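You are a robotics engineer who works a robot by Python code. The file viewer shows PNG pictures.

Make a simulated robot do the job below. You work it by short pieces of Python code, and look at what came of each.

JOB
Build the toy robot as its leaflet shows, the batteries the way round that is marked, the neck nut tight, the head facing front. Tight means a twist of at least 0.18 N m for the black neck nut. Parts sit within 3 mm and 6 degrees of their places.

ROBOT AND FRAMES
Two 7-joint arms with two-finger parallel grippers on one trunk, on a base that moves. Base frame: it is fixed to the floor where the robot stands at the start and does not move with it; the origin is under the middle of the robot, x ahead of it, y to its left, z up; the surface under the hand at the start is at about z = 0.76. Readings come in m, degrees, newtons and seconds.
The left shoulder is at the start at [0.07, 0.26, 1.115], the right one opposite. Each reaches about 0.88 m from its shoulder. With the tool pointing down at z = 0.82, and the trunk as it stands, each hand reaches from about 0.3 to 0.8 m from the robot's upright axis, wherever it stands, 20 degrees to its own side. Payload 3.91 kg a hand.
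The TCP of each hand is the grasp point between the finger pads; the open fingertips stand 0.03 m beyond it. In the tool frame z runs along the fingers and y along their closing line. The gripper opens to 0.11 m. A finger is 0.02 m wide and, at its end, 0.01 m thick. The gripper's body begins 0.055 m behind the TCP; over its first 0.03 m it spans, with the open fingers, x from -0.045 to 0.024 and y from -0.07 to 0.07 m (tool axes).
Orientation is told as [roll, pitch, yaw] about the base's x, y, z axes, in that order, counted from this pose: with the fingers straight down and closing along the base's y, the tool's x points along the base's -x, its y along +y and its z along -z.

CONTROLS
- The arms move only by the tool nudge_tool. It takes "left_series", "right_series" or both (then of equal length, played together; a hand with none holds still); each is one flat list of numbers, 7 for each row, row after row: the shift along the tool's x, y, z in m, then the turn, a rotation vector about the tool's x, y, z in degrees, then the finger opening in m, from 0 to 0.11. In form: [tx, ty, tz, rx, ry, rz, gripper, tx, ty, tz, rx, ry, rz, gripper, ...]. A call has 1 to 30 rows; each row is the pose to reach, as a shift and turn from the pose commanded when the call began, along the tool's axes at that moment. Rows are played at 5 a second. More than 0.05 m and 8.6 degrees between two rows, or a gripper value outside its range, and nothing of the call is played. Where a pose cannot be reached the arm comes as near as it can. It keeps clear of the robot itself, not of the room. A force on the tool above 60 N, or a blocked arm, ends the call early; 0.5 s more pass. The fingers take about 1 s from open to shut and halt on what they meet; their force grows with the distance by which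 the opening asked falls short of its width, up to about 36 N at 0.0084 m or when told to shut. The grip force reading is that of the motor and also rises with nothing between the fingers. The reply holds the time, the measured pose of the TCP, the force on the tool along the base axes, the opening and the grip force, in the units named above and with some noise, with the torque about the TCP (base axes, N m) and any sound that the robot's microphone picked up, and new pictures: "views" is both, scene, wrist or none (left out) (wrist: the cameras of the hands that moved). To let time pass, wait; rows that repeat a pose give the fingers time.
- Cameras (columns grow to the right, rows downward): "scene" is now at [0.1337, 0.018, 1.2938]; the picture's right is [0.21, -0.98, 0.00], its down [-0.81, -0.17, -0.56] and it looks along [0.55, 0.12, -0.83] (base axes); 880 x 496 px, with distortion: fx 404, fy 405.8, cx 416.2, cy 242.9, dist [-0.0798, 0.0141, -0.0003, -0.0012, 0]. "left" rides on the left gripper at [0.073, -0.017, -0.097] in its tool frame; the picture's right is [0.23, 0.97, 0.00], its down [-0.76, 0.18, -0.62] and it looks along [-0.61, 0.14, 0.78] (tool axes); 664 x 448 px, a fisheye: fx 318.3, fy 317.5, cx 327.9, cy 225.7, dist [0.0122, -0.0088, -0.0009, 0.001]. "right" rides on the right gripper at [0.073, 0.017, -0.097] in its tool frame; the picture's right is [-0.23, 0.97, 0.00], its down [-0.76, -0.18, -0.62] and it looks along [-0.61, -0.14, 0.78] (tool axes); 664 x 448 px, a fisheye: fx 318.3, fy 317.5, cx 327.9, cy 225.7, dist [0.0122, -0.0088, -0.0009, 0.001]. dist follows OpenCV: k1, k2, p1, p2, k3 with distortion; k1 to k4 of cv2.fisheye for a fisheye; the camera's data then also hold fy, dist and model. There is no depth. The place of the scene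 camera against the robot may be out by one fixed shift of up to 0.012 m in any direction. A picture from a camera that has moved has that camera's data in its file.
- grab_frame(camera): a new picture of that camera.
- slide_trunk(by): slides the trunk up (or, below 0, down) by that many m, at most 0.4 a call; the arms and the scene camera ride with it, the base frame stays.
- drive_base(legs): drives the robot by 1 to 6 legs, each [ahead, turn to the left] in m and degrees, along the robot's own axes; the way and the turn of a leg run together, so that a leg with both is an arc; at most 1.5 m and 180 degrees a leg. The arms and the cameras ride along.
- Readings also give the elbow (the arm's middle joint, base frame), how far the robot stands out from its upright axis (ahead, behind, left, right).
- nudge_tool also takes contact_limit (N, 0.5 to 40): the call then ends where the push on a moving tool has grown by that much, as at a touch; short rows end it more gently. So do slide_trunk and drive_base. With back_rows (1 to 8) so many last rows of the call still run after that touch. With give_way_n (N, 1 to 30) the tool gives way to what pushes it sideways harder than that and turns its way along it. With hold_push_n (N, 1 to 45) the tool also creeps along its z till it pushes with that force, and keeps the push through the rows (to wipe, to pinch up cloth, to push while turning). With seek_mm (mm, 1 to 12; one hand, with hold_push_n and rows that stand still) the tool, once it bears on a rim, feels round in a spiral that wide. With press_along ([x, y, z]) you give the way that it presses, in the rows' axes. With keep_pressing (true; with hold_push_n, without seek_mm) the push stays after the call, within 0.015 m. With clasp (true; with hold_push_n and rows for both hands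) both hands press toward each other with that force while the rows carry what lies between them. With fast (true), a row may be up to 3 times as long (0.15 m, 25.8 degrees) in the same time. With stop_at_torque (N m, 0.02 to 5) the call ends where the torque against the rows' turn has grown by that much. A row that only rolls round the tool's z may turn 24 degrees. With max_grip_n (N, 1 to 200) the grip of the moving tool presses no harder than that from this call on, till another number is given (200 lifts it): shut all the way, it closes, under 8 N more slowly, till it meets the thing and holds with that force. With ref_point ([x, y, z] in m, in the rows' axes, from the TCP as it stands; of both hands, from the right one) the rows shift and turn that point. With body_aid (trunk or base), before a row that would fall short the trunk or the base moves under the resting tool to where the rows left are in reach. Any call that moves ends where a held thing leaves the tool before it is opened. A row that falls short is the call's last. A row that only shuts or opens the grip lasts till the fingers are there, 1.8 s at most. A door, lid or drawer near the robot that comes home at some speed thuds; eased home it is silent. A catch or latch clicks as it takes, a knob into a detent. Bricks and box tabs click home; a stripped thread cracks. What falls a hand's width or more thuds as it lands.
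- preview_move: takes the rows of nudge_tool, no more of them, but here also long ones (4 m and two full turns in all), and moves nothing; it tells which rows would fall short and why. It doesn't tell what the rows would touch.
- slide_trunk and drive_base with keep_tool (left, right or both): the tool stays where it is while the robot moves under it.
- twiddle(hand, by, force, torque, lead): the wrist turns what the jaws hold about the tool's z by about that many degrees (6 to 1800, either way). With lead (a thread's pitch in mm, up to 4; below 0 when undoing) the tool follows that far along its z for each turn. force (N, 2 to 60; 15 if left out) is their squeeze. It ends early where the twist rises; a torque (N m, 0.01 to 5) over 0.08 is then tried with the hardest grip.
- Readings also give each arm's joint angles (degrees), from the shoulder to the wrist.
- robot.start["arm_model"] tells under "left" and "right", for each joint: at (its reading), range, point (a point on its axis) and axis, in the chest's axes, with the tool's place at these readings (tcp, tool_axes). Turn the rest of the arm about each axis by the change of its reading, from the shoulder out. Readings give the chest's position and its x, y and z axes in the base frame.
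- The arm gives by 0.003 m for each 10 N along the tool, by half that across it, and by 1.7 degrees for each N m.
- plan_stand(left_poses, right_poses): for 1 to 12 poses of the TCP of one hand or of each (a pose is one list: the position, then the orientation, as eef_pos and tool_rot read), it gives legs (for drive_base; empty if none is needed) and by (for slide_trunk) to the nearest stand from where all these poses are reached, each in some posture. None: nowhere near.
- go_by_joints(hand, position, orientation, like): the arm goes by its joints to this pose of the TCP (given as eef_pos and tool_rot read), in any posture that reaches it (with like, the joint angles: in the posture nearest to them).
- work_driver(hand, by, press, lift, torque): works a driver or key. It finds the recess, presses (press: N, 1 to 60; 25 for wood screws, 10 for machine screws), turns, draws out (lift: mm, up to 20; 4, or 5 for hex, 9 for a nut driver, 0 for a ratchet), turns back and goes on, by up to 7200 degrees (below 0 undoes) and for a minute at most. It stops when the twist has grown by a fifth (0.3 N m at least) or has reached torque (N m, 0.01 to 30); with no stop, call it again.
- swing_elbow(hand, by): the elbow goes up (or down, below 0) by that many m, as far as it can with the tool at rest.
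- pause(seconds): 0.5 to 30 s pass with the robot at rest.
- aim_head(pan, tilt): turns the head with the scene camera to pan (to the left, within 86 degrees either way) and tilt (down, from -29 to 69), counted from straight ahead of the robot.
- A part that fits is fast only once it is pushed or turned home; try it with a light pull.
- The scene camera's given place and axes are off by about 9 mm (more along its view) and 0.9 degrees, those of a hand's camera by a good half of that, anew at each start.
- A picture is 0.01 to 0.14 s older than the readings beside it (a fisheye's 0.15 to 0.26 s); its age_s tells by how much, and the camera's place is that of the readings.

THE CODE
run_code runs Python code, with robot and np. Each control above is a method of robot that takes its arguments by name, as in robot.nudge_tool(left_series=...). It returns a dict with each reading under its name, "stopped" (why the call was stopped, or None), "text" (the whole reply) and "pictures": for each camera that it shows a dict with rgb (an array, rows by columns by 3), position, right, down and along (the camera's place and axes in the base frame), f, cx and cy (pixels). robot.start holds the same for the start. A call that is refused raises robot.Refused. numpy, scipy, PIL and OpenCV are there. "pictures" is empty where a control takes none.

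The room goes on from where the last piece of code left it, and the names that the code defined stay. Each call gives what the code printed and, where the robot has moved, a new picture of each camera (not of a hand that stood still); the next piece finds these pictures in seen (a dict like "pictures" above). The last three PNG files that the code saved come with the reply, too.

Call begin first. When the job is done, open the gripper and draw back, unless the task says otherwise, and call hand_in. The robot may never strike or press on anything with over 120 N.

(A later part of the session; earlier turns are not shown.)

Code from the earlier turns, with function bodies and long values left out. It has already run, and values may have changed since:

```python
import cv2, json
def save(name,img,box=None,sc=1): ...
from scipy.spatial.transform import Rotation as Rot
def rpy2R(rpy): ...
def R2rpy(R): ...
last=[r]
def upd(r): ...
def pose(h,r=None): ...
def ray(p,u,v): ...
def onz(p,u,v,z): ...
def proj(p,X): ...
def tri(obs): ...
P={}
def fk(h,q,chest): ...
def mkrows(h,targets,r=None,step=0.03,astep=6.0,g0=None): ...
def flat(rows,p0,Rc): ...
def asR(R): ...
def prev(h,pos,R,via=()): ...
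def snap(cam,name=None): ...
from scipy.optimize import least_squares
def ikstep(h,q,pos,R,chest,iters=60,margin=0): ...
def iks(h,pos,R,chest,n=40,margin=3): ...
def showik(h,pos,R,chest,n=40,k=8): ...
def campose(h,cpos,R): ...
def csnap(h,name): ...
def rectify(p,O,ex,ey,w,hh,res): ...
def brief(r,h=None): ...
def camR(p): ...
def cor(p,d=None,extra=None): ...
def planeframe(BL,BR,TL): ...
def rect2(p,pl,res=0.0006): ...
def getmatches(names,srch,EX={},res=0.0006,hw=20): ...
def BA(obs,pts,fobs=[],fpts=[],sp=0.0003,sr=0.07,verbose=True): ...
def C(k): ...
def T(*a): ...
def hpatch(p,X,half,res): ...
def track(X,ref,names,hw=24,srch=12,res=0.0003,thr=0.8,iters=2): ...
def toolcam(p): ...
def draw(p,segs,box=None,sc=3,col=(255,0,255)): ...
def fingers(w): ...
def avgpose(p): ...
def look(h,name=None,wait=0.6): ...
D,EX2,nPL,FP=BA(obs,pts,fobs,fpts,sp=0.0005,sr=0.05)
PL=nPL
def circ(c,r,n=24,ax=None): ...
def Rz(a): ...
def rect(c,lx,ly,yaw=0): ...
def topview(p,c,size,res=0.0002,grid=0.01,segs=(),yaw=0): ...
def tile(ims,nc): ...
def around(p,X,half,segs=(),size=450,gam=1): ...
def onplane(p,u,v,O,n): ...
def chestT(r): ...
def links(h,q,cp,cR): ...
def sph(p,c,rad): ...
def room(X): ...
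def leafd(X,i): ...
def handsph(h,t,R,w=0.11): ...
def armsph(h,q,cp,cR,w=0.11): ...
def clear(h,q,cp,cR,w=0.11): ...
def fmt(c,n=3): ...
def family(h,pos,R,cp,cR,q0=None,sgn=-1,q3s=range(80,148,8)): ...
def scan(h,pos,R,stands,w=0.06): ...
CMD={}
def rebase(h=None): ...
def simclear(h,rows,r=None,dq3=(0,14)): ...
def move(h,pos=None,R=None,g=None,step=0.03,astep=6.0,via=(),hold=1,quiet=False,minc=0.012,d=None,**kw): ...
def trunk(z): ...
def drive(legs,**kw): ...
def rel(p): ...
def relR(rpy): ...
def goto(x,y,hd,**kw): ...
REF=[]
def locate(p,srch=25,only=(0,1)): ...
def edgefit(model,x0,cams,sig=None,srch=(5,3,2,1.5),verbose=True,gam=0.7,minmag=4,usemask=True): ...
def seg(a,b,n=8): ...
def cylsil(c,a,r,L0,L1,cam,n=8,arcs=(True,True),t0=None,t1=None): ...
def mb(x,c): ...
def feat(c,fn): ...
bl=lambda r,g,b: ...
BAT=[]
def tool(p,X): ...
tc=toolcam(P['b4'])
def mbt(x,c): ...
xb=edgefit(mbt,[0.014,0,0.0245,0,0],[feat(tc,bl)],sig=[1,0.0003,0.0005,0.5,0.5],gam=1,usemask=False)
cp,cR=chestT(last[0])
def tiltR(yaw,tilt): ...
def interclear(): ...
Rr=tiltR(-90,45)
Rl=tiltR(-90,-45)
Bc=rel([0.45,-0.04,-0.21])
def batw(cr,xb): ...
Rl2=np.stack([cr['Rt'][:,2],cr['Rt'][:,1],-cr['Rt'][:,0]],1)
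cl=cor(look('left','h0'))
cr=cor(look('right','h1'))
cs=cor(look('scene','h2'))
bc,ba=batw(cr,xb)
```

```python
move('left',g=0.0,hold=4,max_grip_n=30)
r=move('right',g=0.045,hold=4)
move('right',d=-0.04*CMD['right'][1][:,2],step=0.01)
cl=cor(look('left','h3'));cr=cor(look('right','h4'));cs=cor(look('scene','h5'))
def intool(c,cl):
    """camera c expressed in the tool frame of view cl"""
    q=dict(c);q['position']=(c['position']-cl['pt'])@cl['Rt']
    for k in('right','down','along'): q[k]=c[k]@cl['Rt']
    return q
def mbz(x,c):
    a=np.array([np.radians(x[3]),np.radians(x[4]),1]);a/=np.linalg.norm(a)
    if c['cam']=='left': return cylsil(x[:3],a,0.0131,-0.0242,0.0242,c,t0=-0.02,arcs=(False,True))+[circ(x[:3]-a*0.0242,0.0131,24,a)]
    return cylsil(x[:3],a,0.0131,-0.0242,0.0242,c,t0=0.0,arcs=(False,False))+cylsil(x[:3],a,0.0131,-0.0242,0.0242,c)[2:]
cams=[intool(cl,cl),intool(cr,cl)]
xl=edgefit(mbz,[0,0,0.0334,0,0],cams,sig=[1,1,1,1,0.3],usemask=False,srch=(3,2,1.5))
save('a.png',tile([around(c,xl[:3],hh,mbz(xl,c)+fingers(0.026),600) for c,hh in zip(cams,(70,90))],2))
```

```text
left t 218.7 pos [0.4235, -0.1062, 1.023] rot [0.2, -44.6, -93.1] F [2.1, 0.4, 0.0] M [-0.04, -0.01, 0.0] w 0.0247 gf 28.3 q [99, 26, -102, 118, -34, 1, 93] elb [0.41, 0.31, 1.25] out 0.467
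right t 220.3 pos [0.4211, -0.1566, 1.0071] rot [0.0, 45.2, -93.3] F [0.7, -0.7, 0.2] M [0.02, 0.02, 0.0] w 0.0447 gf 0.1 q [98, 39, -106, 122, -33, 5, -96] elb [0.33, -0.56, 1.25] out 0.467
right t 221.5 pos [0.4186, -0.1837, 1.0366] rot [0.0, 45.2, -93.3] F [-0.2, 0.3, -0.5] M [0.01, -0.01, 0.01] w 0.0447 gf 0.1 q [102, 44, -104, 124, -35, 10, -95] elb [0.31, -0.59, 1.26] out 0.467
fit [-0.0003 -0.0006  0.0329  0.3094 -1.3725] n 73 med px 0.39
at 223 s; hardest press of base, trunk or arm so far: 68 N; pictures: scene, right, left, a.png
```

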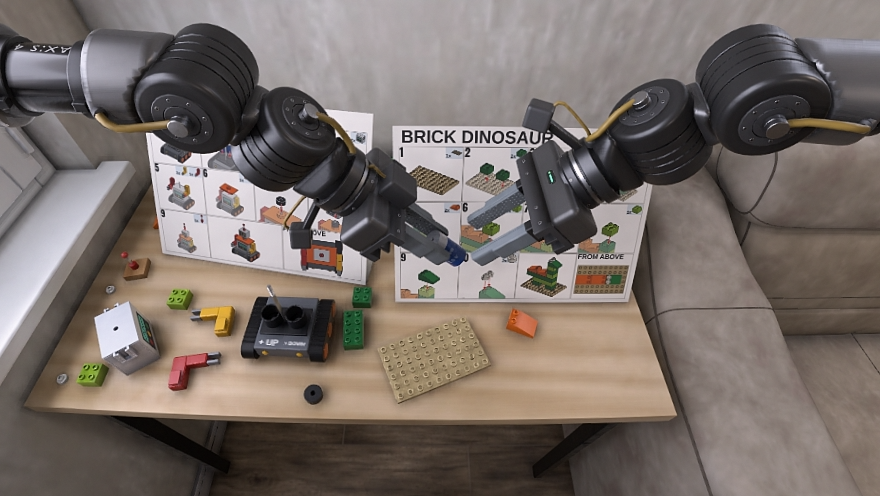

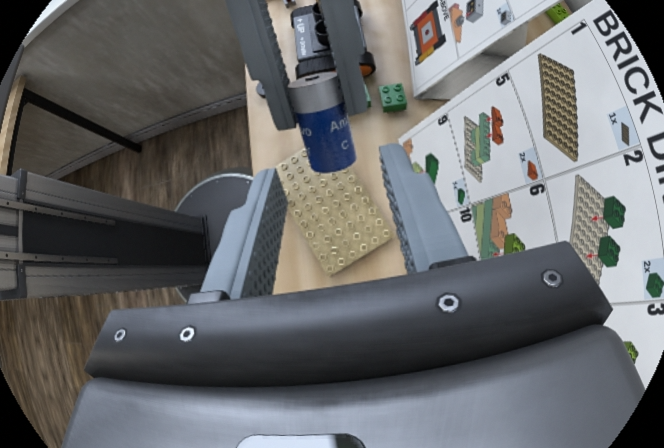

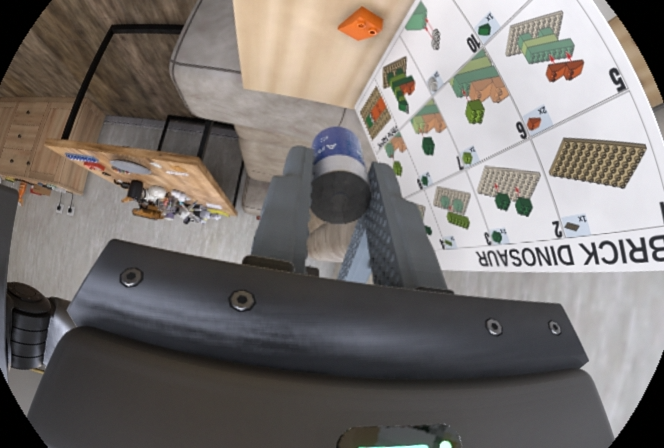

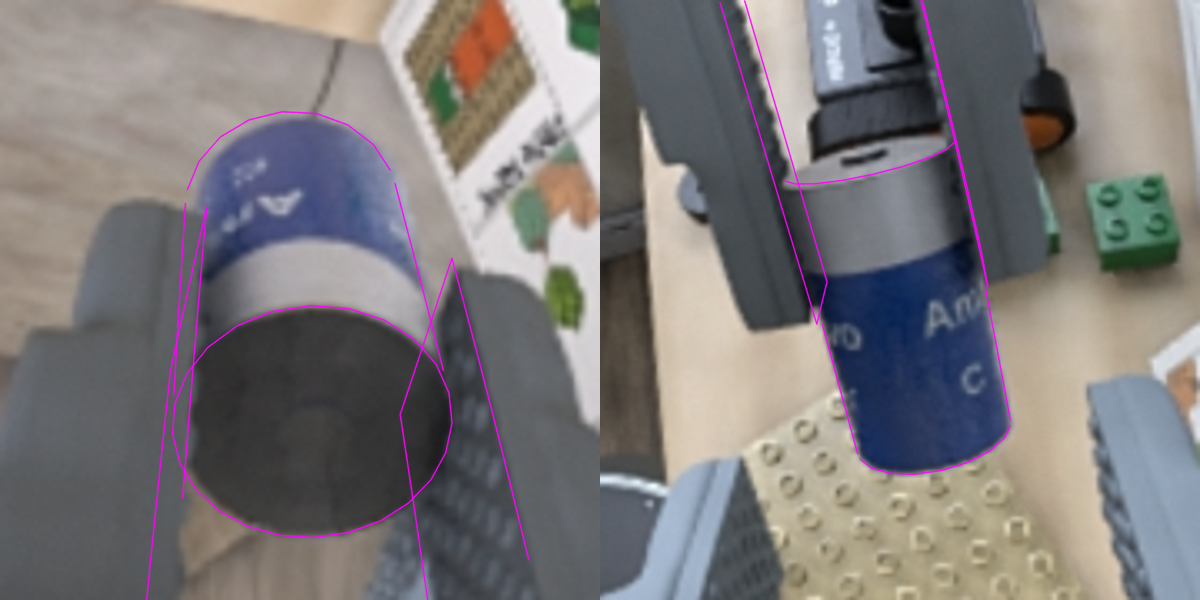

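```python
def poly(pts,n=6): 
    pts=np.array(pts,float);return [seg(a+(b-a)*0.06,b-(b-a)*0.06,n) for a,b in zip(pts[:-1],pts[1:])]
def mbase(x,c):
    cx,cy,yaw,d,zr,ri,ro,zp,px,py,rr=x;Q=Rz(yaw);c0=np.array([cx,cy,0]);L=[]
    for s_ in(-1,1):
        L+=[circ(c0+Q@[0,s_*d,zr],ri),circ(c0+Q@[0,s_*d,zr],ro)]
    L+=poly(rect(c0+[0,0,zp],px,py,yaw))
    L+=cylsil(c0,[0,0,1],rr,0.84,0.903,c,arcs=(False,False))
    return L
cams=[C(k) for k in['la1','la2','la3','la6','la8','la0','la4','ra0']]
x=edgefit(mbase,[0.4445,0.116,-5.5,0.0195,0.8275,0.0142,0.0162,0.8035,0.048,0.074,0.003],cams,srch=(2,1.5,1,1),gam=0.5)
BASEFIT=x
save('a.png',tile([around(c,[0.4445,0.116,0.83],62,mbase(x,c),600,gam=0.55) for c in cams[:4]],2))
```

```text
fit [ 0.4447  0.1161 -5.5999  0.0194  0.8286  0.0135  0.0139  0.8049  0.0493  0.0755  0.0031] n 973 med px 0.33
at 223 s; hardest press of base, trunk or arm so far: 68 N; pictures: a.png
```

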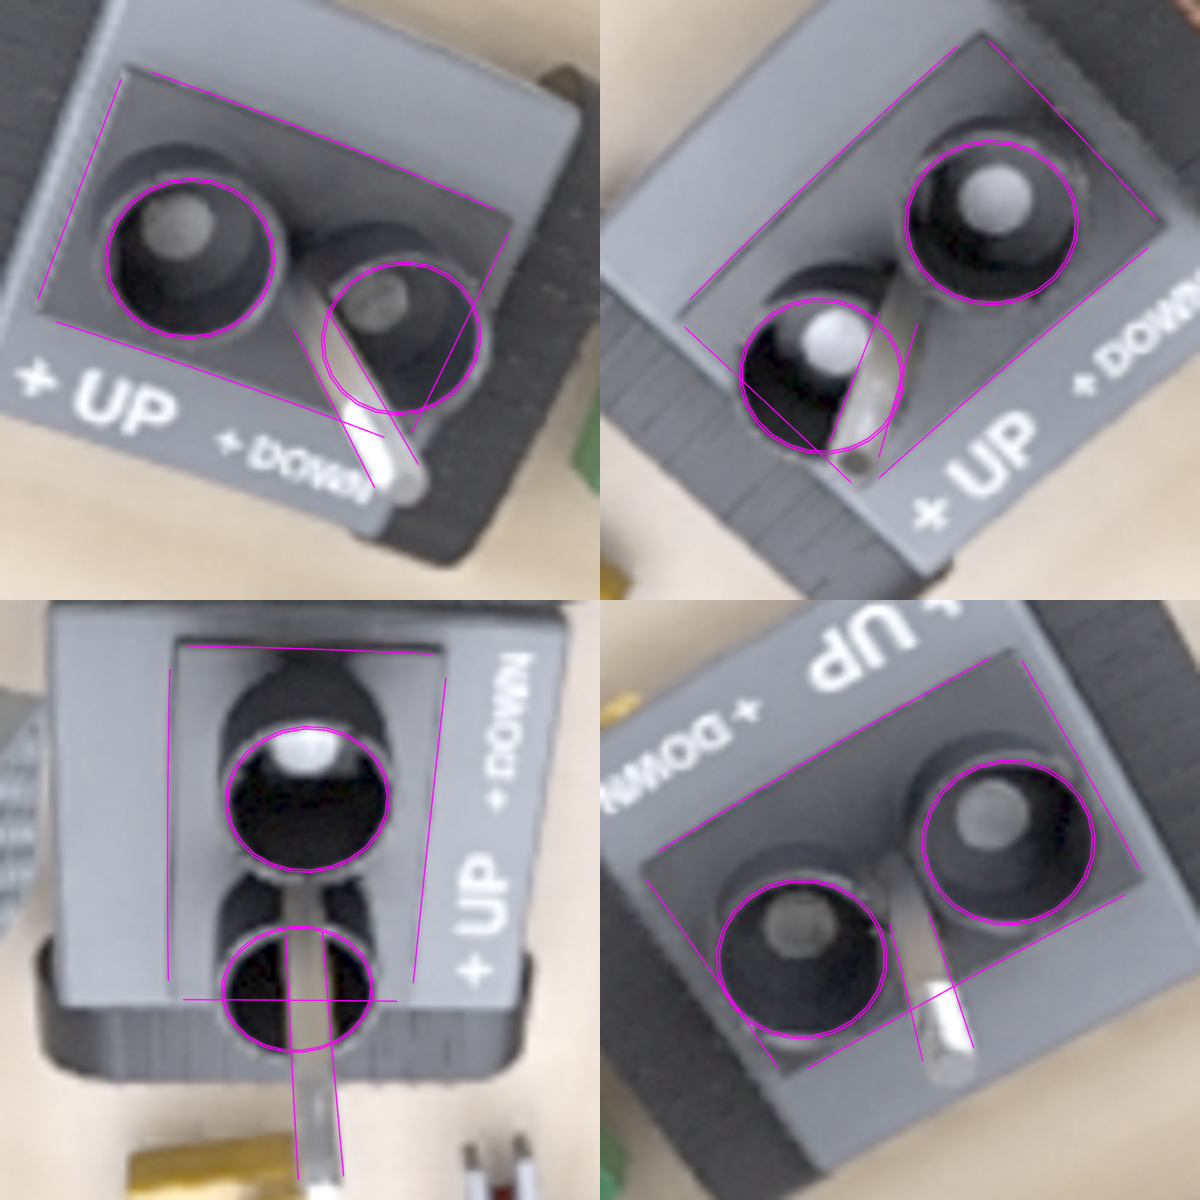

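```python
move('right',rel([0.42,-0.2,-0.15]),relR([0,0,-180]),g=0.11,astep=8)
TOY=np.array([0.4447,0.1161,0]);TYAW=-5.6
def toy(x,y,z): return TOY+Rz(TYAW)@np.array([x,y,z])
Ri=rpy2R([0,0,TYAW-90]);bot=np.array([-0.0004,0,0.0572])
move('left',toy(0,0.0194,0.95)-Ri@bot,Ri,astep=7)
move('left',toy(0,0.0194,0.8345)-Ri@bot,Ri,step=0.02,hold=2)
cl=cor(look('left','i0'));cs=cor(look('scene','i1'))
print('bottom at',(tool(cl,bot)-toy(0,0.0194,0))*1000)
BF=BASEFIT.copy();BF[6]=0.0155
save('a.png',tile([around(c,toy(0,0.01,0.83),hh,mbase(BF,c)+[tool(cl,circ(bot,0.0131))],650,gam=0.55) for c,hh in((cl,80),(cs,40))],2))
```

```text
right t 226.3 pos [0.3813, -0.2874, 1.0606] rot [0.0, -0.1, 176.7] F [0.0, 0.2, -0.1] M [0.02, 0.0, -0.03] w 0.1098 gf 0.1 q [125, 30, -113, 129, -68, 20, 7] elb [0.31, -0.51, 1.39] out 0.467
left t 228.7 pos [0.4469, 0.1375, 1.009] rot [-0.1, 0.0, -95.8] F [0.8, 0.0, -0.4] M [0.04, 0.0, 0.01] w 0.0247 gf 27.7 q [119, 31, -120, 120, -66, 14, 83] elb [0.37, 0.35, 1.36] out 0.51
left t 230.5 pos [0.4468, 0.1346, 0.891] rot [-0.1, -0.1, -95.8] F [0.9, -0.2, -0.3] M [-0.02, 0.0, 0.01] w 0.0247 gf 28.6 q [104, 29, -124, 116, -60, 0, 80] elb [0.4, 0.34, 1.27] out 0.499
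bottom at [  0.4735  -1.0834 834.3184]
at 232 s; hardest press of base, trunk or arm so far: 68 N; pictures: scene, right, left, a.png
```

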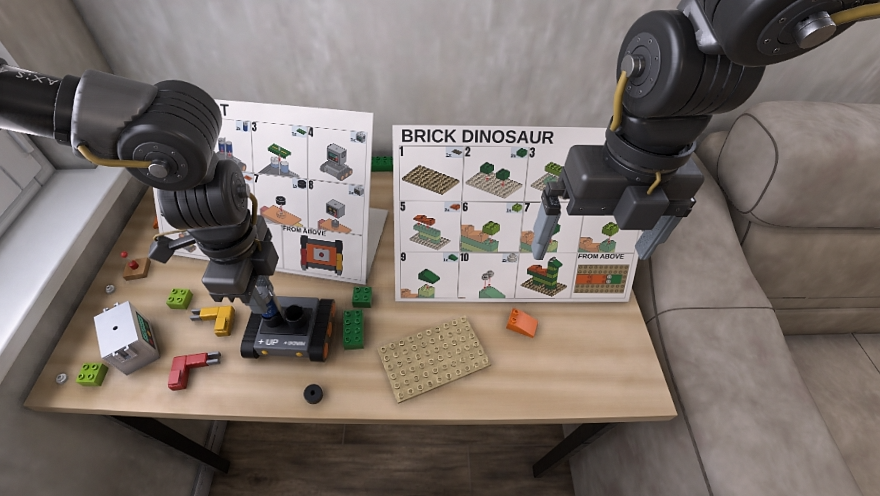

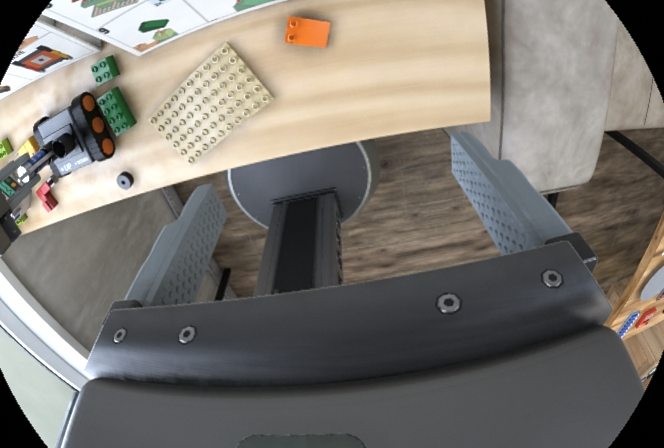

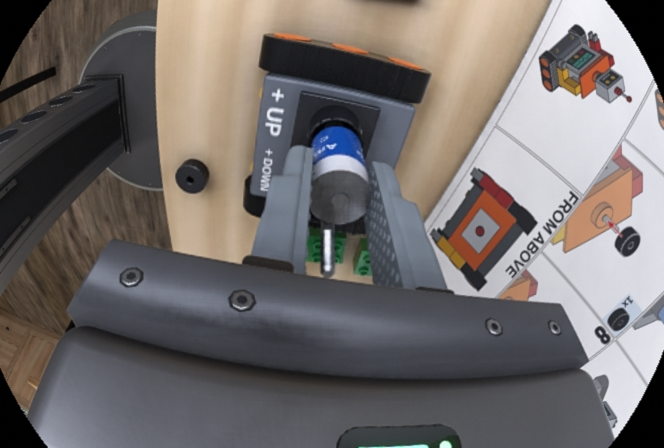

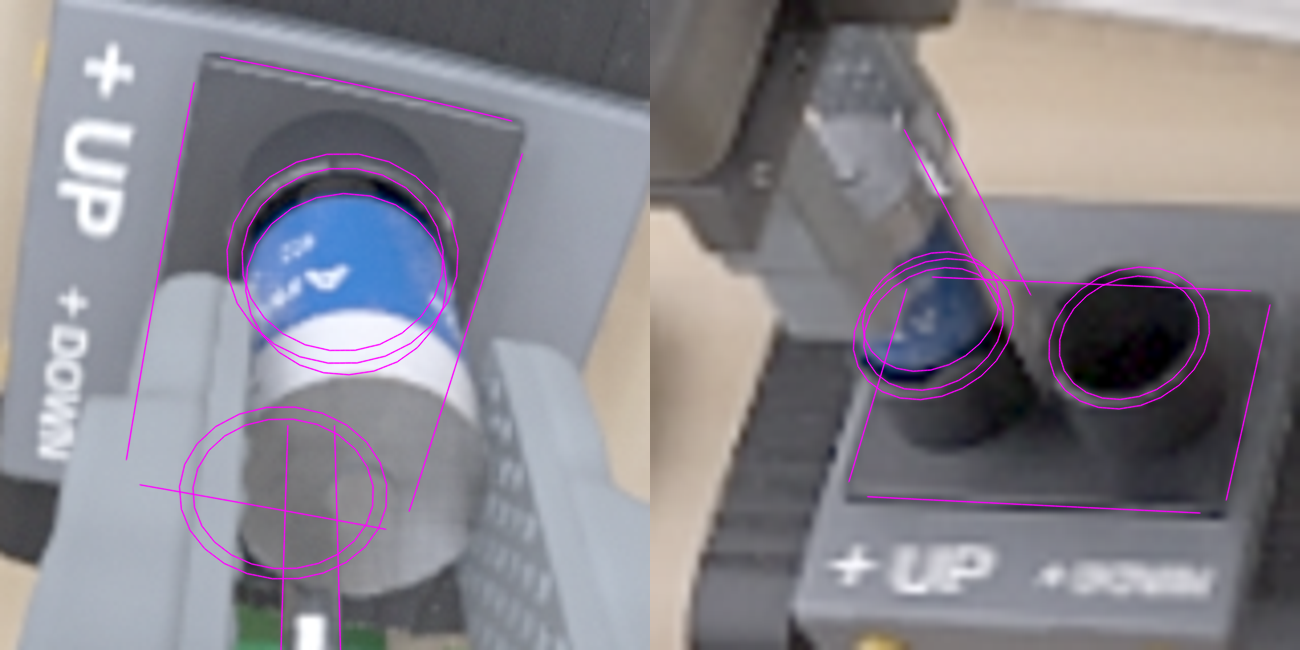

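```python
# keypoint memory on horizontal faces: (X, patch)
def addkey(lst,ref,X,hw=24): 
    Tm,m=hpatch(C(ref) if isinstance(ref,str) else ref,np.array(X,float),hw,0.0003);lst.append((np.array(X,float),Tm))
KTOY=[]
for X in FP[:3]: addkey(KTOY,'la1' if X[1]>0.12 else 'la2',X)
KEYS=[];addkey(KEYS,'la6',FP[3],30)
def keyobs(c,lst,srch=12,thr=0.75,mask=None):
    Xs=[];U=[]
    for X,Tm in lst:
        hw=Tm.shape[0]//2;d=c['position']-X
        if d[2]/np.linalg.norm(d)<0.5 or -d@c['along']<0: continue
        u=proj(c,X)[0]
        if not(8<u[0]<c['rgb'].shape[1]-8 and 8<u[1]<c['rgb'].shape[0]-8): continue
        I,m=hpatch(c,X,hw+srch,0.0003)
        S=cv2.matchTemplate(I,Tm,cv2.TM_CCOEFF_NORMED);j,i=np.unravel_index(S.argmax(),S.shape)
        if S[j,i]<thr or j in(0,S.shape[0]-1) or i in(0,S.shape[1]-1): continue
        dx=0.5*(S[j,i-1]-S[j,i+1])/(S[j,i-1]-2*S[j,i]+S[j,i+1]);dy=0.5*(S[j-1,i]-S[j+1,i])/(S[j-1,i]-2*S[j,i]+S[j+1,i])
        Xs.append(X);U.append(proj(c,X+np.array([-(j+dy-srch),-(i+dx-srch),0])*0.0003)[0])
    return Xs,U
def leafobs(c,srch=8):
    Xs=[];U=[]
    for pl,L in zip(PL,REF):
        I,m,g=rect2(c,pl);m=cv2.erode(m.astype(np.uint8),np.ones((45,45),np.uint8),borderValue=0)>0
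        for x,y,Tm in L:
            if not m[y,x]: continue
            x0,y0=max(0,x-20-srch),max(0,y-20-srch);S=cv2.matchTemplate(I[y0:y+21+srch,x0:x+21+srch],Tm,cv2.TM_CCOEFF_NORMED)
            j,i=np.unravel_index(S.argmax(),S.shape)
            if S[j,i]<0.85 or j in(0,S.shape[0]-1) or i in(0,S.shape[1]-1): continue
            dx=0.5*(S[j,i-1]-S[j,i+1])/(S[j,i-1]-2*S[j,i]+S[j,i+1]);dy=0.5*(S[j-1,i]-S[j+1,i])/(S[j-1,i]-2*S[j,i]+S[j+1,i])
            U.append(proj(c,pl[0]+pl[1]*(x0+i+20+dx)*0.0006+pl[2]*(y0+j+20+dy)*0.0006)[0]);Xs.append(pl[0]+pl[1]*x*0.0006+pl[2]*y*0.0006)
    return Xs,U
def shifted(c,x):
    q=dict(c);Q=Rot.from_rotvec(x[3:],degrees=True).as_matrix();q['position']=c['position']+x[:3]*1e-3
    for k in('right','down','along'): q[k]=Q@c[k]
    if 'pt' in c: q['pt']=q['position']+Q@(c['pt']-c['position']);q['Rt']=Q@c['Rt']
    return q
def fixcam(c,keys=(),verbose=True):
    Xs,U=leafobs(c);n=len(Xs);X2,U2=keyobs(c,keys);Xs+=X2;U+=U2
    if len(Xs)==0: print('no features');return c
    Xs=np.array(Xs);U=np.array(U);w=np.r_[np.ones(n)/0.25,np.ones(len(X2))/0.15][:,None]
    s_=least_squares(lambda x:np.r_[((proj(shifted(c,x),Xs)-U)*w).ravel(),x[:3]/0.6,x[3:]/0.05],np.zeros(6),loss='soft_l1')
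    q=shifted(c,s_.x)
    if verbose:
        print('fix',c['cam'],n,len(X2),s_.x.round(2),'res',np.median(np.abs(proj(q,Xs)-U)).round(2),end=' ')
        X3,U3=keyobs(q,KTOY);print('toy marks off mm',[((onz(q,*u,X[2])-X)[:2]*1000).round(1).tolist() for X,u in zip(X3,U3)])
    return q
c=fixcam(cl);print('bottom at',(tool(c,bot)-toy(0,0.0194,0))*1000)
c=fixcam(cl,KTOY);print('bottom at',(tool(c,bot)-toy(0,0.0194,0))*1000)
print('cmd',(CMD['left'][0]+CMD['left'][1]@bot-toy(0,0.0194,0))*1000)
```

```text
fix left 10 0 [-0.04  0.81  0.05 -0.    0.    0.02] res 0.05 toy marks off mm [[0.1, -0.0], [0.0, -0.0], [0.1, -0.2]]
bottom at [  0.4532  -0.2759 834.3679]
fix left 10 3 [-0.1   0.86  0.06 -0.   -0.01  0.  ] res 0.06 toy marks off mm [[0.0, 0.0], [-0.0, 0.0], [0.1, -0.1]]
bottom at [  0.3958  -0.2275 834.3822]
cmd [  0.0227  -0.384  834.2902]
at 232 s; hardest press of base, trunk or arm so far: 68 N; pictures: none, as the robot has not moved
```

```python
move('left',d=[-0.0004,0.00025,-0.002],quiet=True)
r=move('left',d=[0,0,-0.029],step=0.002,contact_limit=4)
print('bottom z',pose('left')[0][2]-0.0572)
cl=cor(look('left','i2'));print(last[0]['left_ft_force'])
save('a.png',around(cl,toy(0,0.01,0.83),90,[],800,gam=0.6))
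```

```text
left t 235.8 pos [0.4472, 0.1357, 0.8631] rot [-0.1, 0.0, -95.8] F [-1.2, -0.9, 0.1] M [0.0, 0.02, 0.02] w 0.0247 gf 28.2 q [100, 29, -125, 114, -59, -3, 79] elb [0.41, 0.33, 1.25] out 0.497
STOPPED stopped in row 16 (left hand): the force on the tool changed by as much as was asked; the commanded pose now lies on the row's line, as far along as the tool got
  >> stopped in row 16 (left hand): the force on the tool changed by as much as was asked; the commanded pose now lies on the row's line, as far along as the tool got
bottom z 0.8059
[-0.3, 0.4, 0.8]
at 236 s; hardest press of base, trunk or arm so far: 68 N; pictures: scene, left, a.png
```

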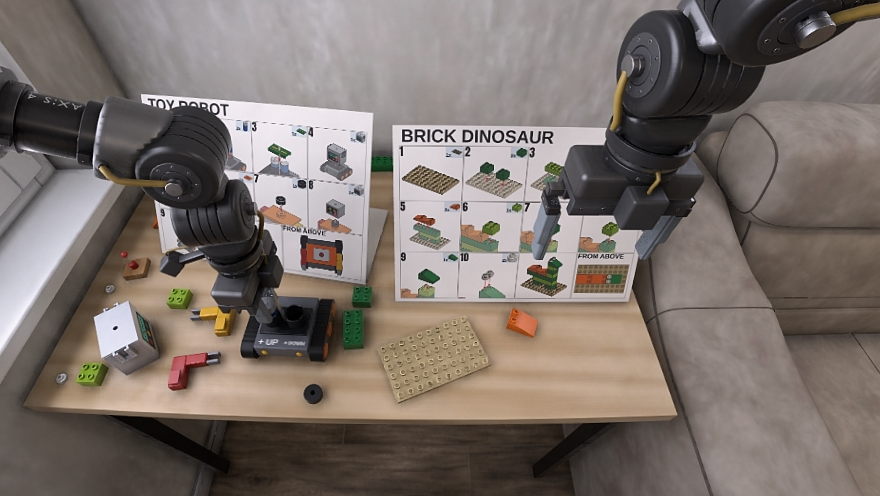

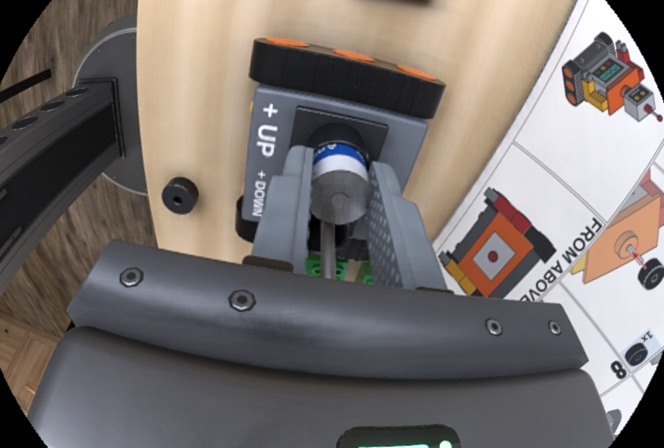

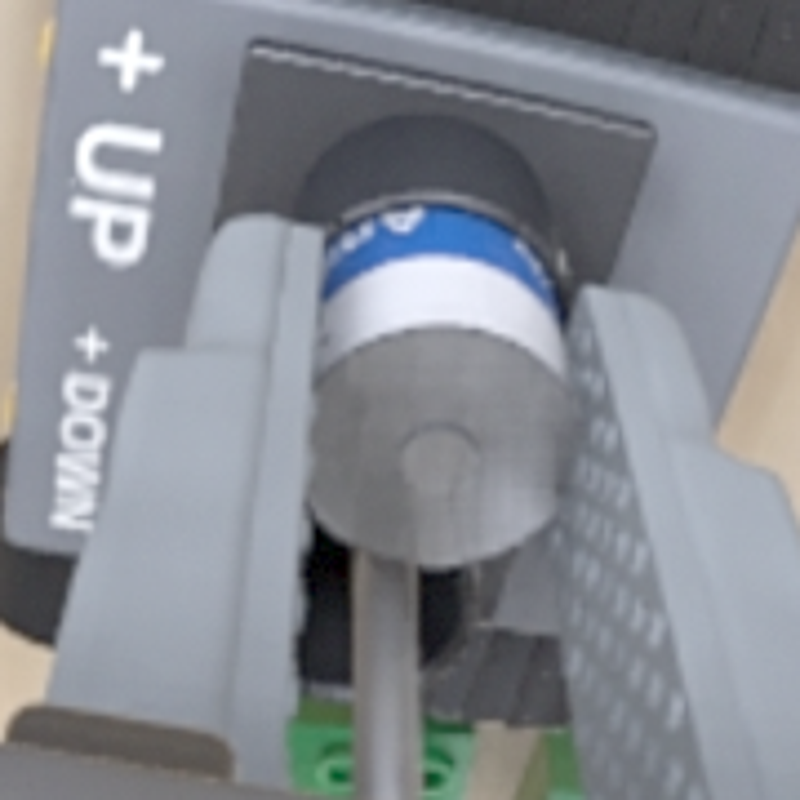

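```python
move('left',g=0.042,hold=3)
move('left',d=[0,0,0.12],step=0.02)
cl=fixcam(cor(look('left','i3')))
save('a.png',around(cl,toy(0,0.01,0.83),90,[circ(toy(0,0.0194,0.8544),0.0131)],800,gam=0.6))
move('left',rel([0.39,0.12,-0.08]),relR([0,0,-90]),g=0.11)
move('right',rel([0.42,-0.2,-0.07]),relR([0,0,-180]))
drive([[0.26,0]])
```

```text
left t 237.6 pos [0.4474, 0.1358, 0.8629] rot [-0.1, 0.0, -95.8] F [0.1, -0.6, 0.1] M [0.01, -0.01, -0.01] w 0.0418 gf 0.0 q [100, 29, -125, 114, -59, -3, 79] elb [0.41, 0.33, 1.25] out 0.497
left t 239.2 pos [0.4462, 0.1357, 0.9831] rot [0.0, 0.0, -95.8] F [-0.3, 0.6, -0.3] M [0.01, 0.0, -0.02] w 0.0418 gf 0.1 q [115, 31, -119, 120, -66, 11, 83] elb [0.38, 0.35, 1.33] out 0.51
fix left 33 0 [-0.21  0.26  0.05 -0.01 -0.    0.03] res 0.05 toy marks off mm [[-0.1, 0.0], [-0.1, -0.0], [-0.0, -0.2]]
left t 241.8 pos [0.3691, 0.0342, 1.1257] rot [0.2, 0.1, -93.0] F [0.7, 0.2, 0.2] M [0.01, 0.01, 0.03] w 0.1099 gf 0.0 q [131, 20, -103, 127, -67, 31, 109] elb [0.34, 0.28, 1.45] out 0.429
right t 242.9 pos [0.3853, -0.2856, 1.1379] rot [0.0, -0.1, 176.8] F [-0.1, -0.5, -1.4] M [0.04, 0.02, -0.02] w 0.1098 gf 0.1 q [135, 30, -111, 124, -70, 33, 3] elb [0.28, -0.5, 1.44] out 0.429
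[0.2276, -0.0805, -2.7] [0.2263, -0.0785, 1.2089] None ['head pan, tilt: [-0.1, 50.0]', 'hardest press of base, trunk or arm so far: 68 N', 'stops so far: 1']
at 246 s; hardest press of base, trunk or arm so far: 68 N; pictures: scene, right, left, a.png
```

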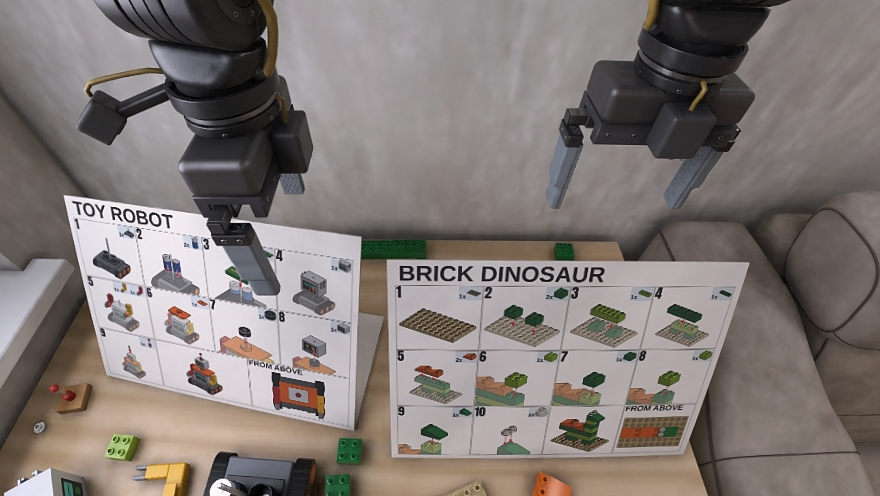

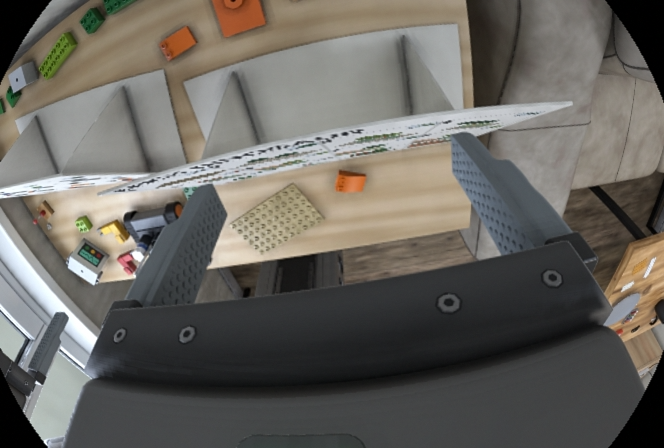

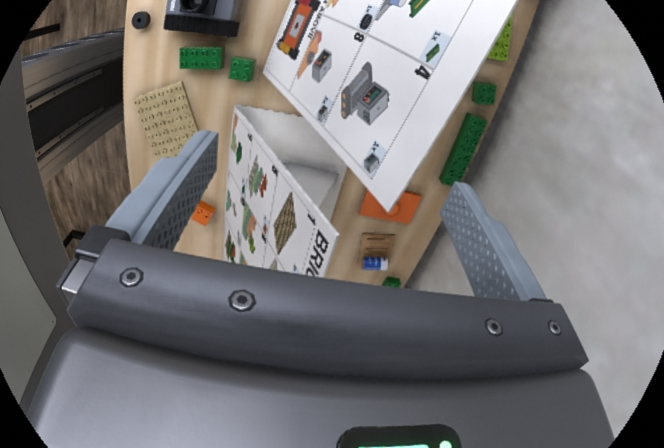

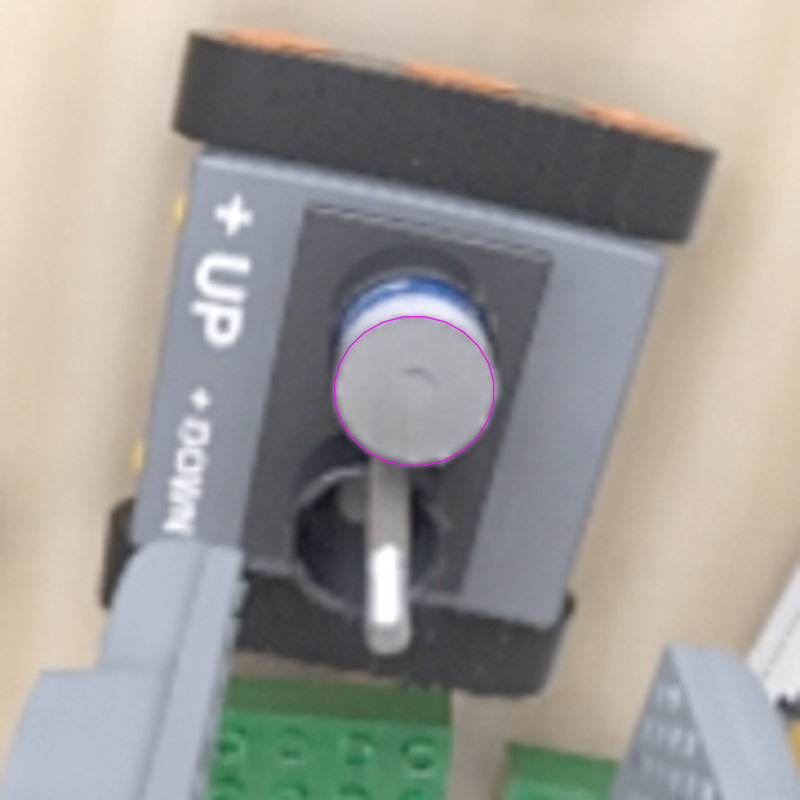

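```python
b=BAT[1];a=Rz(b[3])[:,0];gp=b[:3]+0.014*a;Rg=rpy2R([0,0,b[3]])
move('right',[0.78,-0.32,1.12],[0,0,-270],astep=8)
move('right',[gp[0],gp[1],1.10],Rg,g=0.030,astep=8)
move('right',[gp[0],gp[1],0.83],Rg,hold=3)
c=cor(look('right','b5'))
x=edgefit(mb,BAT[1],[feat(c,bl)],sig=[1,1,0.0001,100,0.0001,0.0001],gam=1,usemask=False,srch=(3,2,1.5))
print(BAT[1],c['pt'],CMD['right'][0])
save('a.png',around(c,b[:3],110,mb(x,c)+[tool(c,f) for f in fingers(0.032)],900,gam=0.7))
```

```text
right t 248.5 pos [0.7824, -0.3205, 1.1195] rot [-0.2, -0.2, 90.1] F [0.1, -0.6, 0.0] M [0.05, 0.0, -0.01] w 0.1098 gf 0.1 q [127, 21, -123, 90, -72, 34, 62] elb [0.58, -0.47, 1.42] out 0.429
right t 251.1 pos [0.7928, -0.3307, 1.1007] rot [0.1, 0.2, 6.5] F [0.1, -0.2, 0.3] M [0.02, -0.01, -0.01] w 0.0302 gf 0.0 q [125, 21, -124, 88, -71, 33, 143] elb [0.59, -0.47, 1.4] out 0.429
right t 253.8 pos [0.7916, -0.3317, 0.8324] rot [0.2, 0.1, 6.8] F [-0.9, 0.3, -0.5] M [-0.02, -0.01, 0.02] w 0.0302 gf 0.1 q [94, 22, -123, 83, -59, 8, 143] elb [0.64, -0.47, 1.21] out 0.43
fit [ 0.7778 -0.3321  0.7776  7.0612  0.0135  0.0481] n 38 med px 0.16
[ 0.7769 -0.333   0.7776  6.7407  0.0137  0.0488] [ 0.7918 -0.332   0.8318] [ 0.7911 -0.3314  0.8307]
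at 254 s; hardest press of base, trunk or arm so far: 68 N; pictures: scene, right, a.png
```

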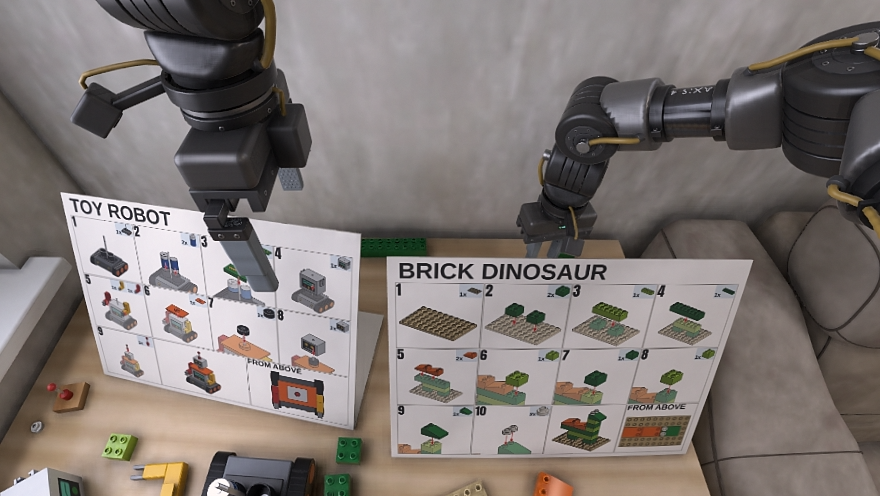

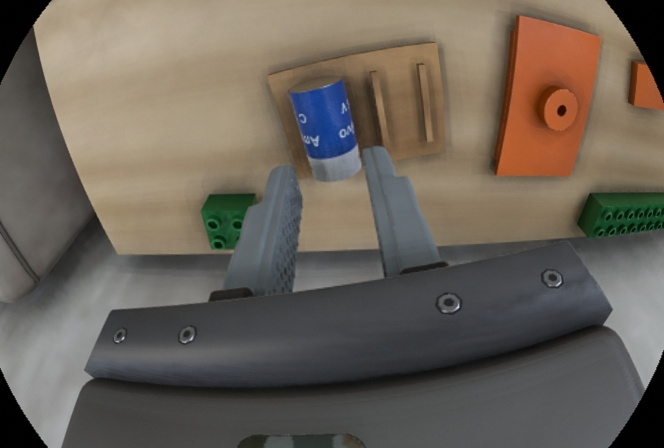

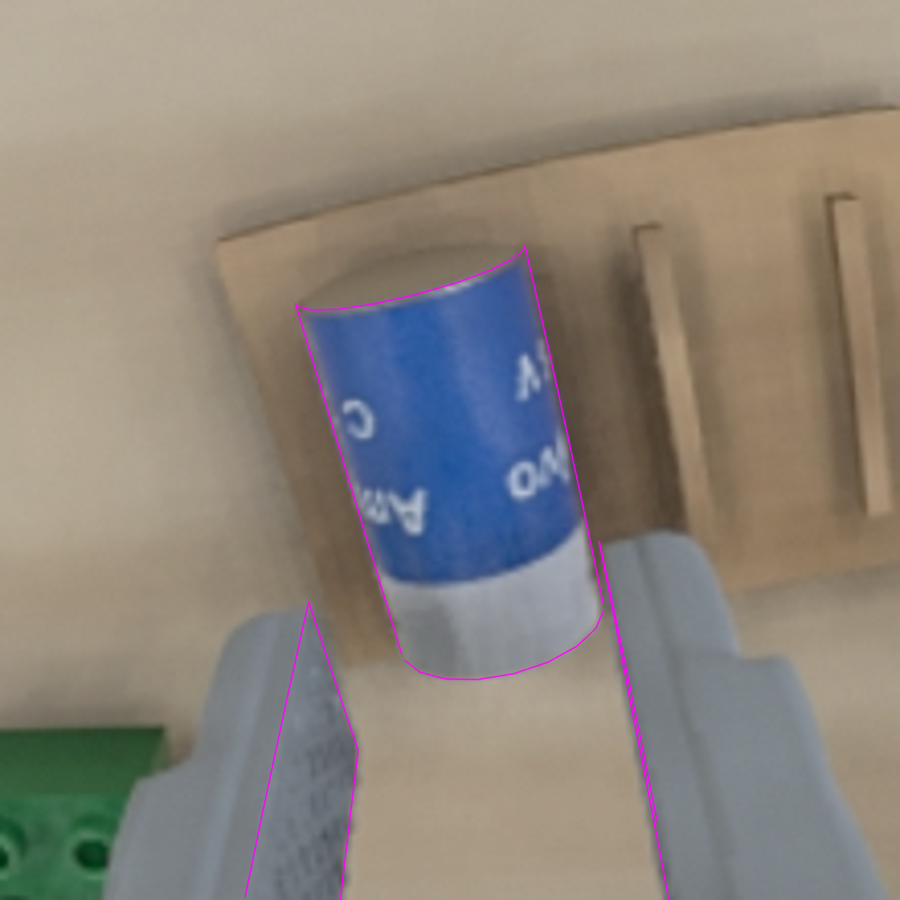

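```python
tg=x[:3]+0.014*a;dd=tg-c['pt'];dd[2]=0.8020-c['pt'][2];print(dd)
move('right',d=[dd[0],dd[1],-0.005],quiet=True)
r=move('right',d=[0,0,dd[2]+0.005],step=0.005,contact_limit=4)
assert not r['stopped']
move('right',g=0.0,hold=4,max_grip_n=30)
move('right',d=[0,0,0.04],step=0.01)
look('right','b6');tc=toolcam(P['b6'])
xb=edgefit(mbt,[0.014,0,0.0245,0,0],[feat(tc,bl)],sig=[1,0.0003,0.0005,0.5,0.5],gam=1,usemask=False)
save('a.png',around(tc,xb[:3],90,mbt(xb,tc),700))
assert 0.022<last[0]['right_grip_width']<0.027
move('right',[0.79,-0.32,1.12])
move('right',rel([0.42,-0.2,-0.07]),relR([0,0,-270]),astep=8)
drive([[-0.255,0]])
move('right',rel([0.42,-0.2,-0.12]),relR([0,0,-150]),astep=8)
Rr=tiltR(-90,45);Rl=tiltR(-90,-45);Bc=rel([0.45,-0.04,-0.21])
move('right',Bc-Rr@xb[:3],Rr,astep=7)
move('left',Bc-Rl[:,2]*(0.032+0.075),Rl,g=0.04,astep=7)
```

```text
[-0.0001  0.0015 -0.0298]
right t 256.4 pos [0.7924, -0.3311, 0.7991] rot [0.1, 0.1, 6.6] F [0.6, -0.1, -0.1] M [0.0, -0.07, -0.01] w 0.0302 gf 0.0 q [90, 21, -123, 80, -57, 6, 141] elb [0.64, -0.47, 1.19] out 0.429
right t 258.0 pos [0.7924, -0.3311, 0.7991] rot [0.0, 0.0, 6.7] F [-0.6, -0.3, 0.3] M [0.01, 0.0, 0.02] w 0.0246 gf 28.3 q [90, 21, -123, 80, -57, 6, 141] elb [0.64, -0.47, 1.19] out 0.429
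right t 259.5 pos [0.7908, -0.3314, 0.8403] rot [0.0, 0.0, 6.7] F [-0.5, 1.0, -1.1] M [-0.01, 0.02, 0.02] w 0.0246 gf 28.5 q [94, 22, -121, 84, -61, 7, 143] elb [0.64, -0.48, 1.21] out 0.429
fit [0.0144 0.0003 0.0221 1.5623 0.1435] n 36 med px 0.17
right t 262.8 pos [0.7894, -0.3201, 1.1191] rot [0.1, 0.1, 6.7] F [0.1, -1.1, 0.1] M [-0.01, 0.02, 0.04] w 0.0246 gf 28.7 q [126, 20, -122, 87, -74, 35, 143] elb [0.58, -0.46, 1.41] out 0.429
right t 265.4 pos [0.6406, -0.2973, 1.1332] rot [0.1, 0.0, 87.4] F [-0.4, -0.6, -0.5] M [-0.02, -0.01, -0.01] w 0.0246 gf 28.6 q [139, 28, -118, 124, -64, 34, 93] elb [0.52, -0.51, 1.46] out 0.429
[-0.0263, -0.0677, -2.6] [-0.0208, -0.0659, 1.2043] None ['head pan, tilt: [-0.1, 50.0]', 'hardest press of base, trunk or arm so far: 68 N', 'stops so far: 1']
right t 271.5 pos [0.3881, -0.284, 1.0846] rot [0.0, 0.0, -152.2] F [0.8, -0.3, -0.7] M [-0.05, 0.02, -0.02] w 0.0246 gf 28.1 q [135, 27, -122, 128, -59, 26, -24] elb [0.29, -0.49, 1.44] out 0.429
right t 274.3 pos [0.4229, -0.1524, 1.0012] rot [0.5, 45.0, -92.6] F [0.3, -0.3, -0.2] M [-0.05, -0.01, 0.0] w 0.0245 gf 28.7 q [105, 37, -117, 122, -24, 5, -95] elb [0.34, -0.55, 1.27] out 0.43
left t 276.3 pos [0.4272, -0.0514, 1.0686] rot [-0.2, -45.1, -92.4] F [-0.3, 0.0, 0.5] M [0.01, 0.0, 0.04] w 0.0398 gf 0.0 q [103, 35, -98, 122, -38, 9, 94] elb [0.39, 0.37, 1.28] out 0.521
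at 276 s; hardest press of base, trunk or arm so far: 68 N; pictures: scene, right, left, a.png
```

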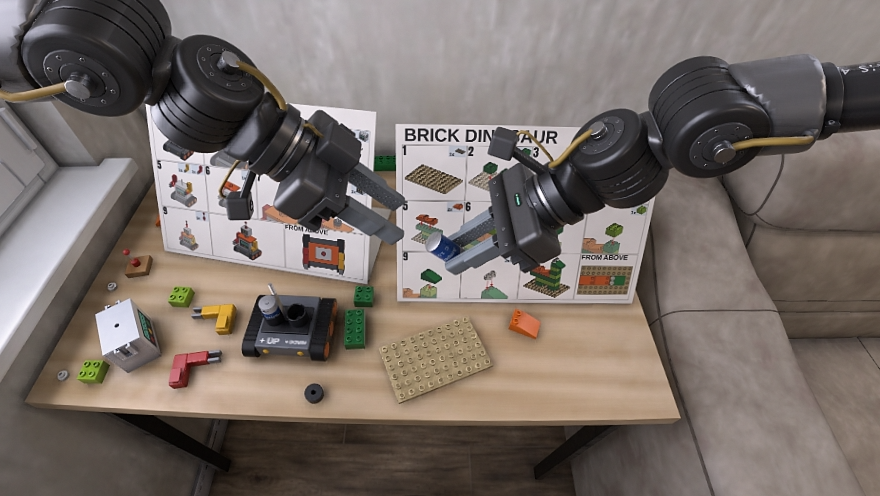

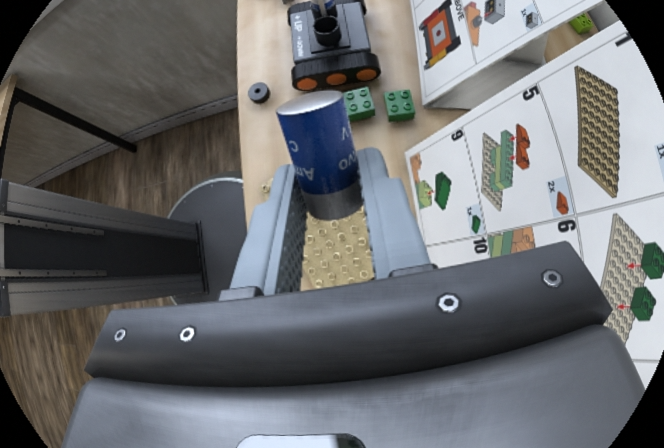

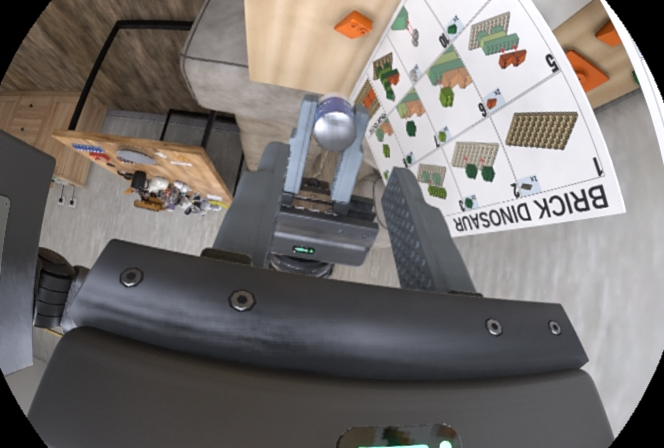

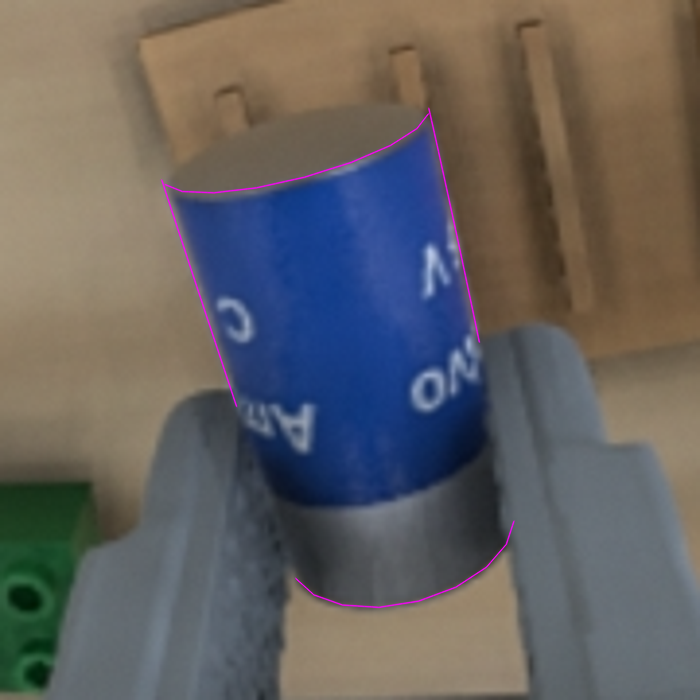

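```python
xb=np.array([0.0142,0,0.0222,0,0])
def servo(h,c,pos,R=None,**kw):
    """move so that the tool, seen at c['pt'],c['Rt'], goes to pos,R"""
    Rn=CMD[h][1] if R is None else asR(R)@c['Rt'].T@CMD[h][1]
    return move(h,CMD[h][0]+np.array(pos)-c['pt'],Rn,**kw)
cr=fixcam(cor(look('right','h1')));bc,ba=batw(cr,xb)
Rl2=np.stack([cr['Rt'][:,2],cr['Rt'][:,1],-cr['Rt'][:,0]],1)
move('left',bc-Rl2[:,2]*0.065,Rl2,step=0.015)
cl=fixcam(cor(look('left','h0')))
r=servo('left',cl,bc-Rl2[:,2]*0.0335,Rl2,step=0.005,contact_limit=4)
cl=fixcam(cor(look('left','h0')));cr=fixcam(cor(look('right','h1')))
bc,ba=batw(cr,xb);print('cell in left frame',(bc-cl['pt'])@cl['Rt'],ba@cl['Rt'])
save('a.png',tile([around(c,bc,hh,cylsil(bc,ba,0.0131,-0.0242,0.0242,c)+[circ(bc+ba*0.0242,0.0131,ax=ba)]+[tool(cl,f) for f in fingers(0.042)],600) for c,hh in((cl,80),(cr,120))],2))
```

```text
fix right 19 0 [-0.66  0.18 -0.23 -0.08 -0.05 -0.  ] res 0.12 toy marks off mm [[-0.4, -0.0], [-0.5, -0.4], [-0.3, 0.2]]
left t 278.0 pos [0.4264, -0.0815, 1.0392] rot [0.4, -45.1, -92.3] F [0.0, 0.1, 0.5] M [0.0, -0.02, -0.01] w 0.0398 gf 0.0 q [99, 30, -99, 120, -37, 3, 93] elb [0.4, 0.34, 1.26] out 0.492
fix left 46 0 [-0.59  0.73 -0.61  0.   -0.03  0.  ] res 0.05 toy marks off mm []
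left t 280.4 pos [0.4259, -0.1022, 1.02] rot [0.4, -45.2, -92.9] F [-0.5, 0.8, 0.2] M [-0.02, 0.01, 0.0] w 0.0398 gf 0.1 q [97, 26, -101, 118, -35, 1, 92] elb [0.41, 0.32, 1.25] out 0.468
fix left 43 0 [-0.88 -0.15 -0.3   0.   -0.01  0.02] res 0.06 toy marks off mm []
fix right 19 0 [ 0.11  0.23 -0.57 -0.07 -0.06 -0.  ] res 0.09 toy marks off mm [[-0.5, -0.0], [-0.4, -0.4], [-0.3, 0.2]]
cell in left frame [0.0003 0.0001 0.035 ] [-0.0032 -0.0013 -1.    ]
at 282 s; hardest press of base, trunk or arm so far: 68 N; pictures: scene, left, a.png
```

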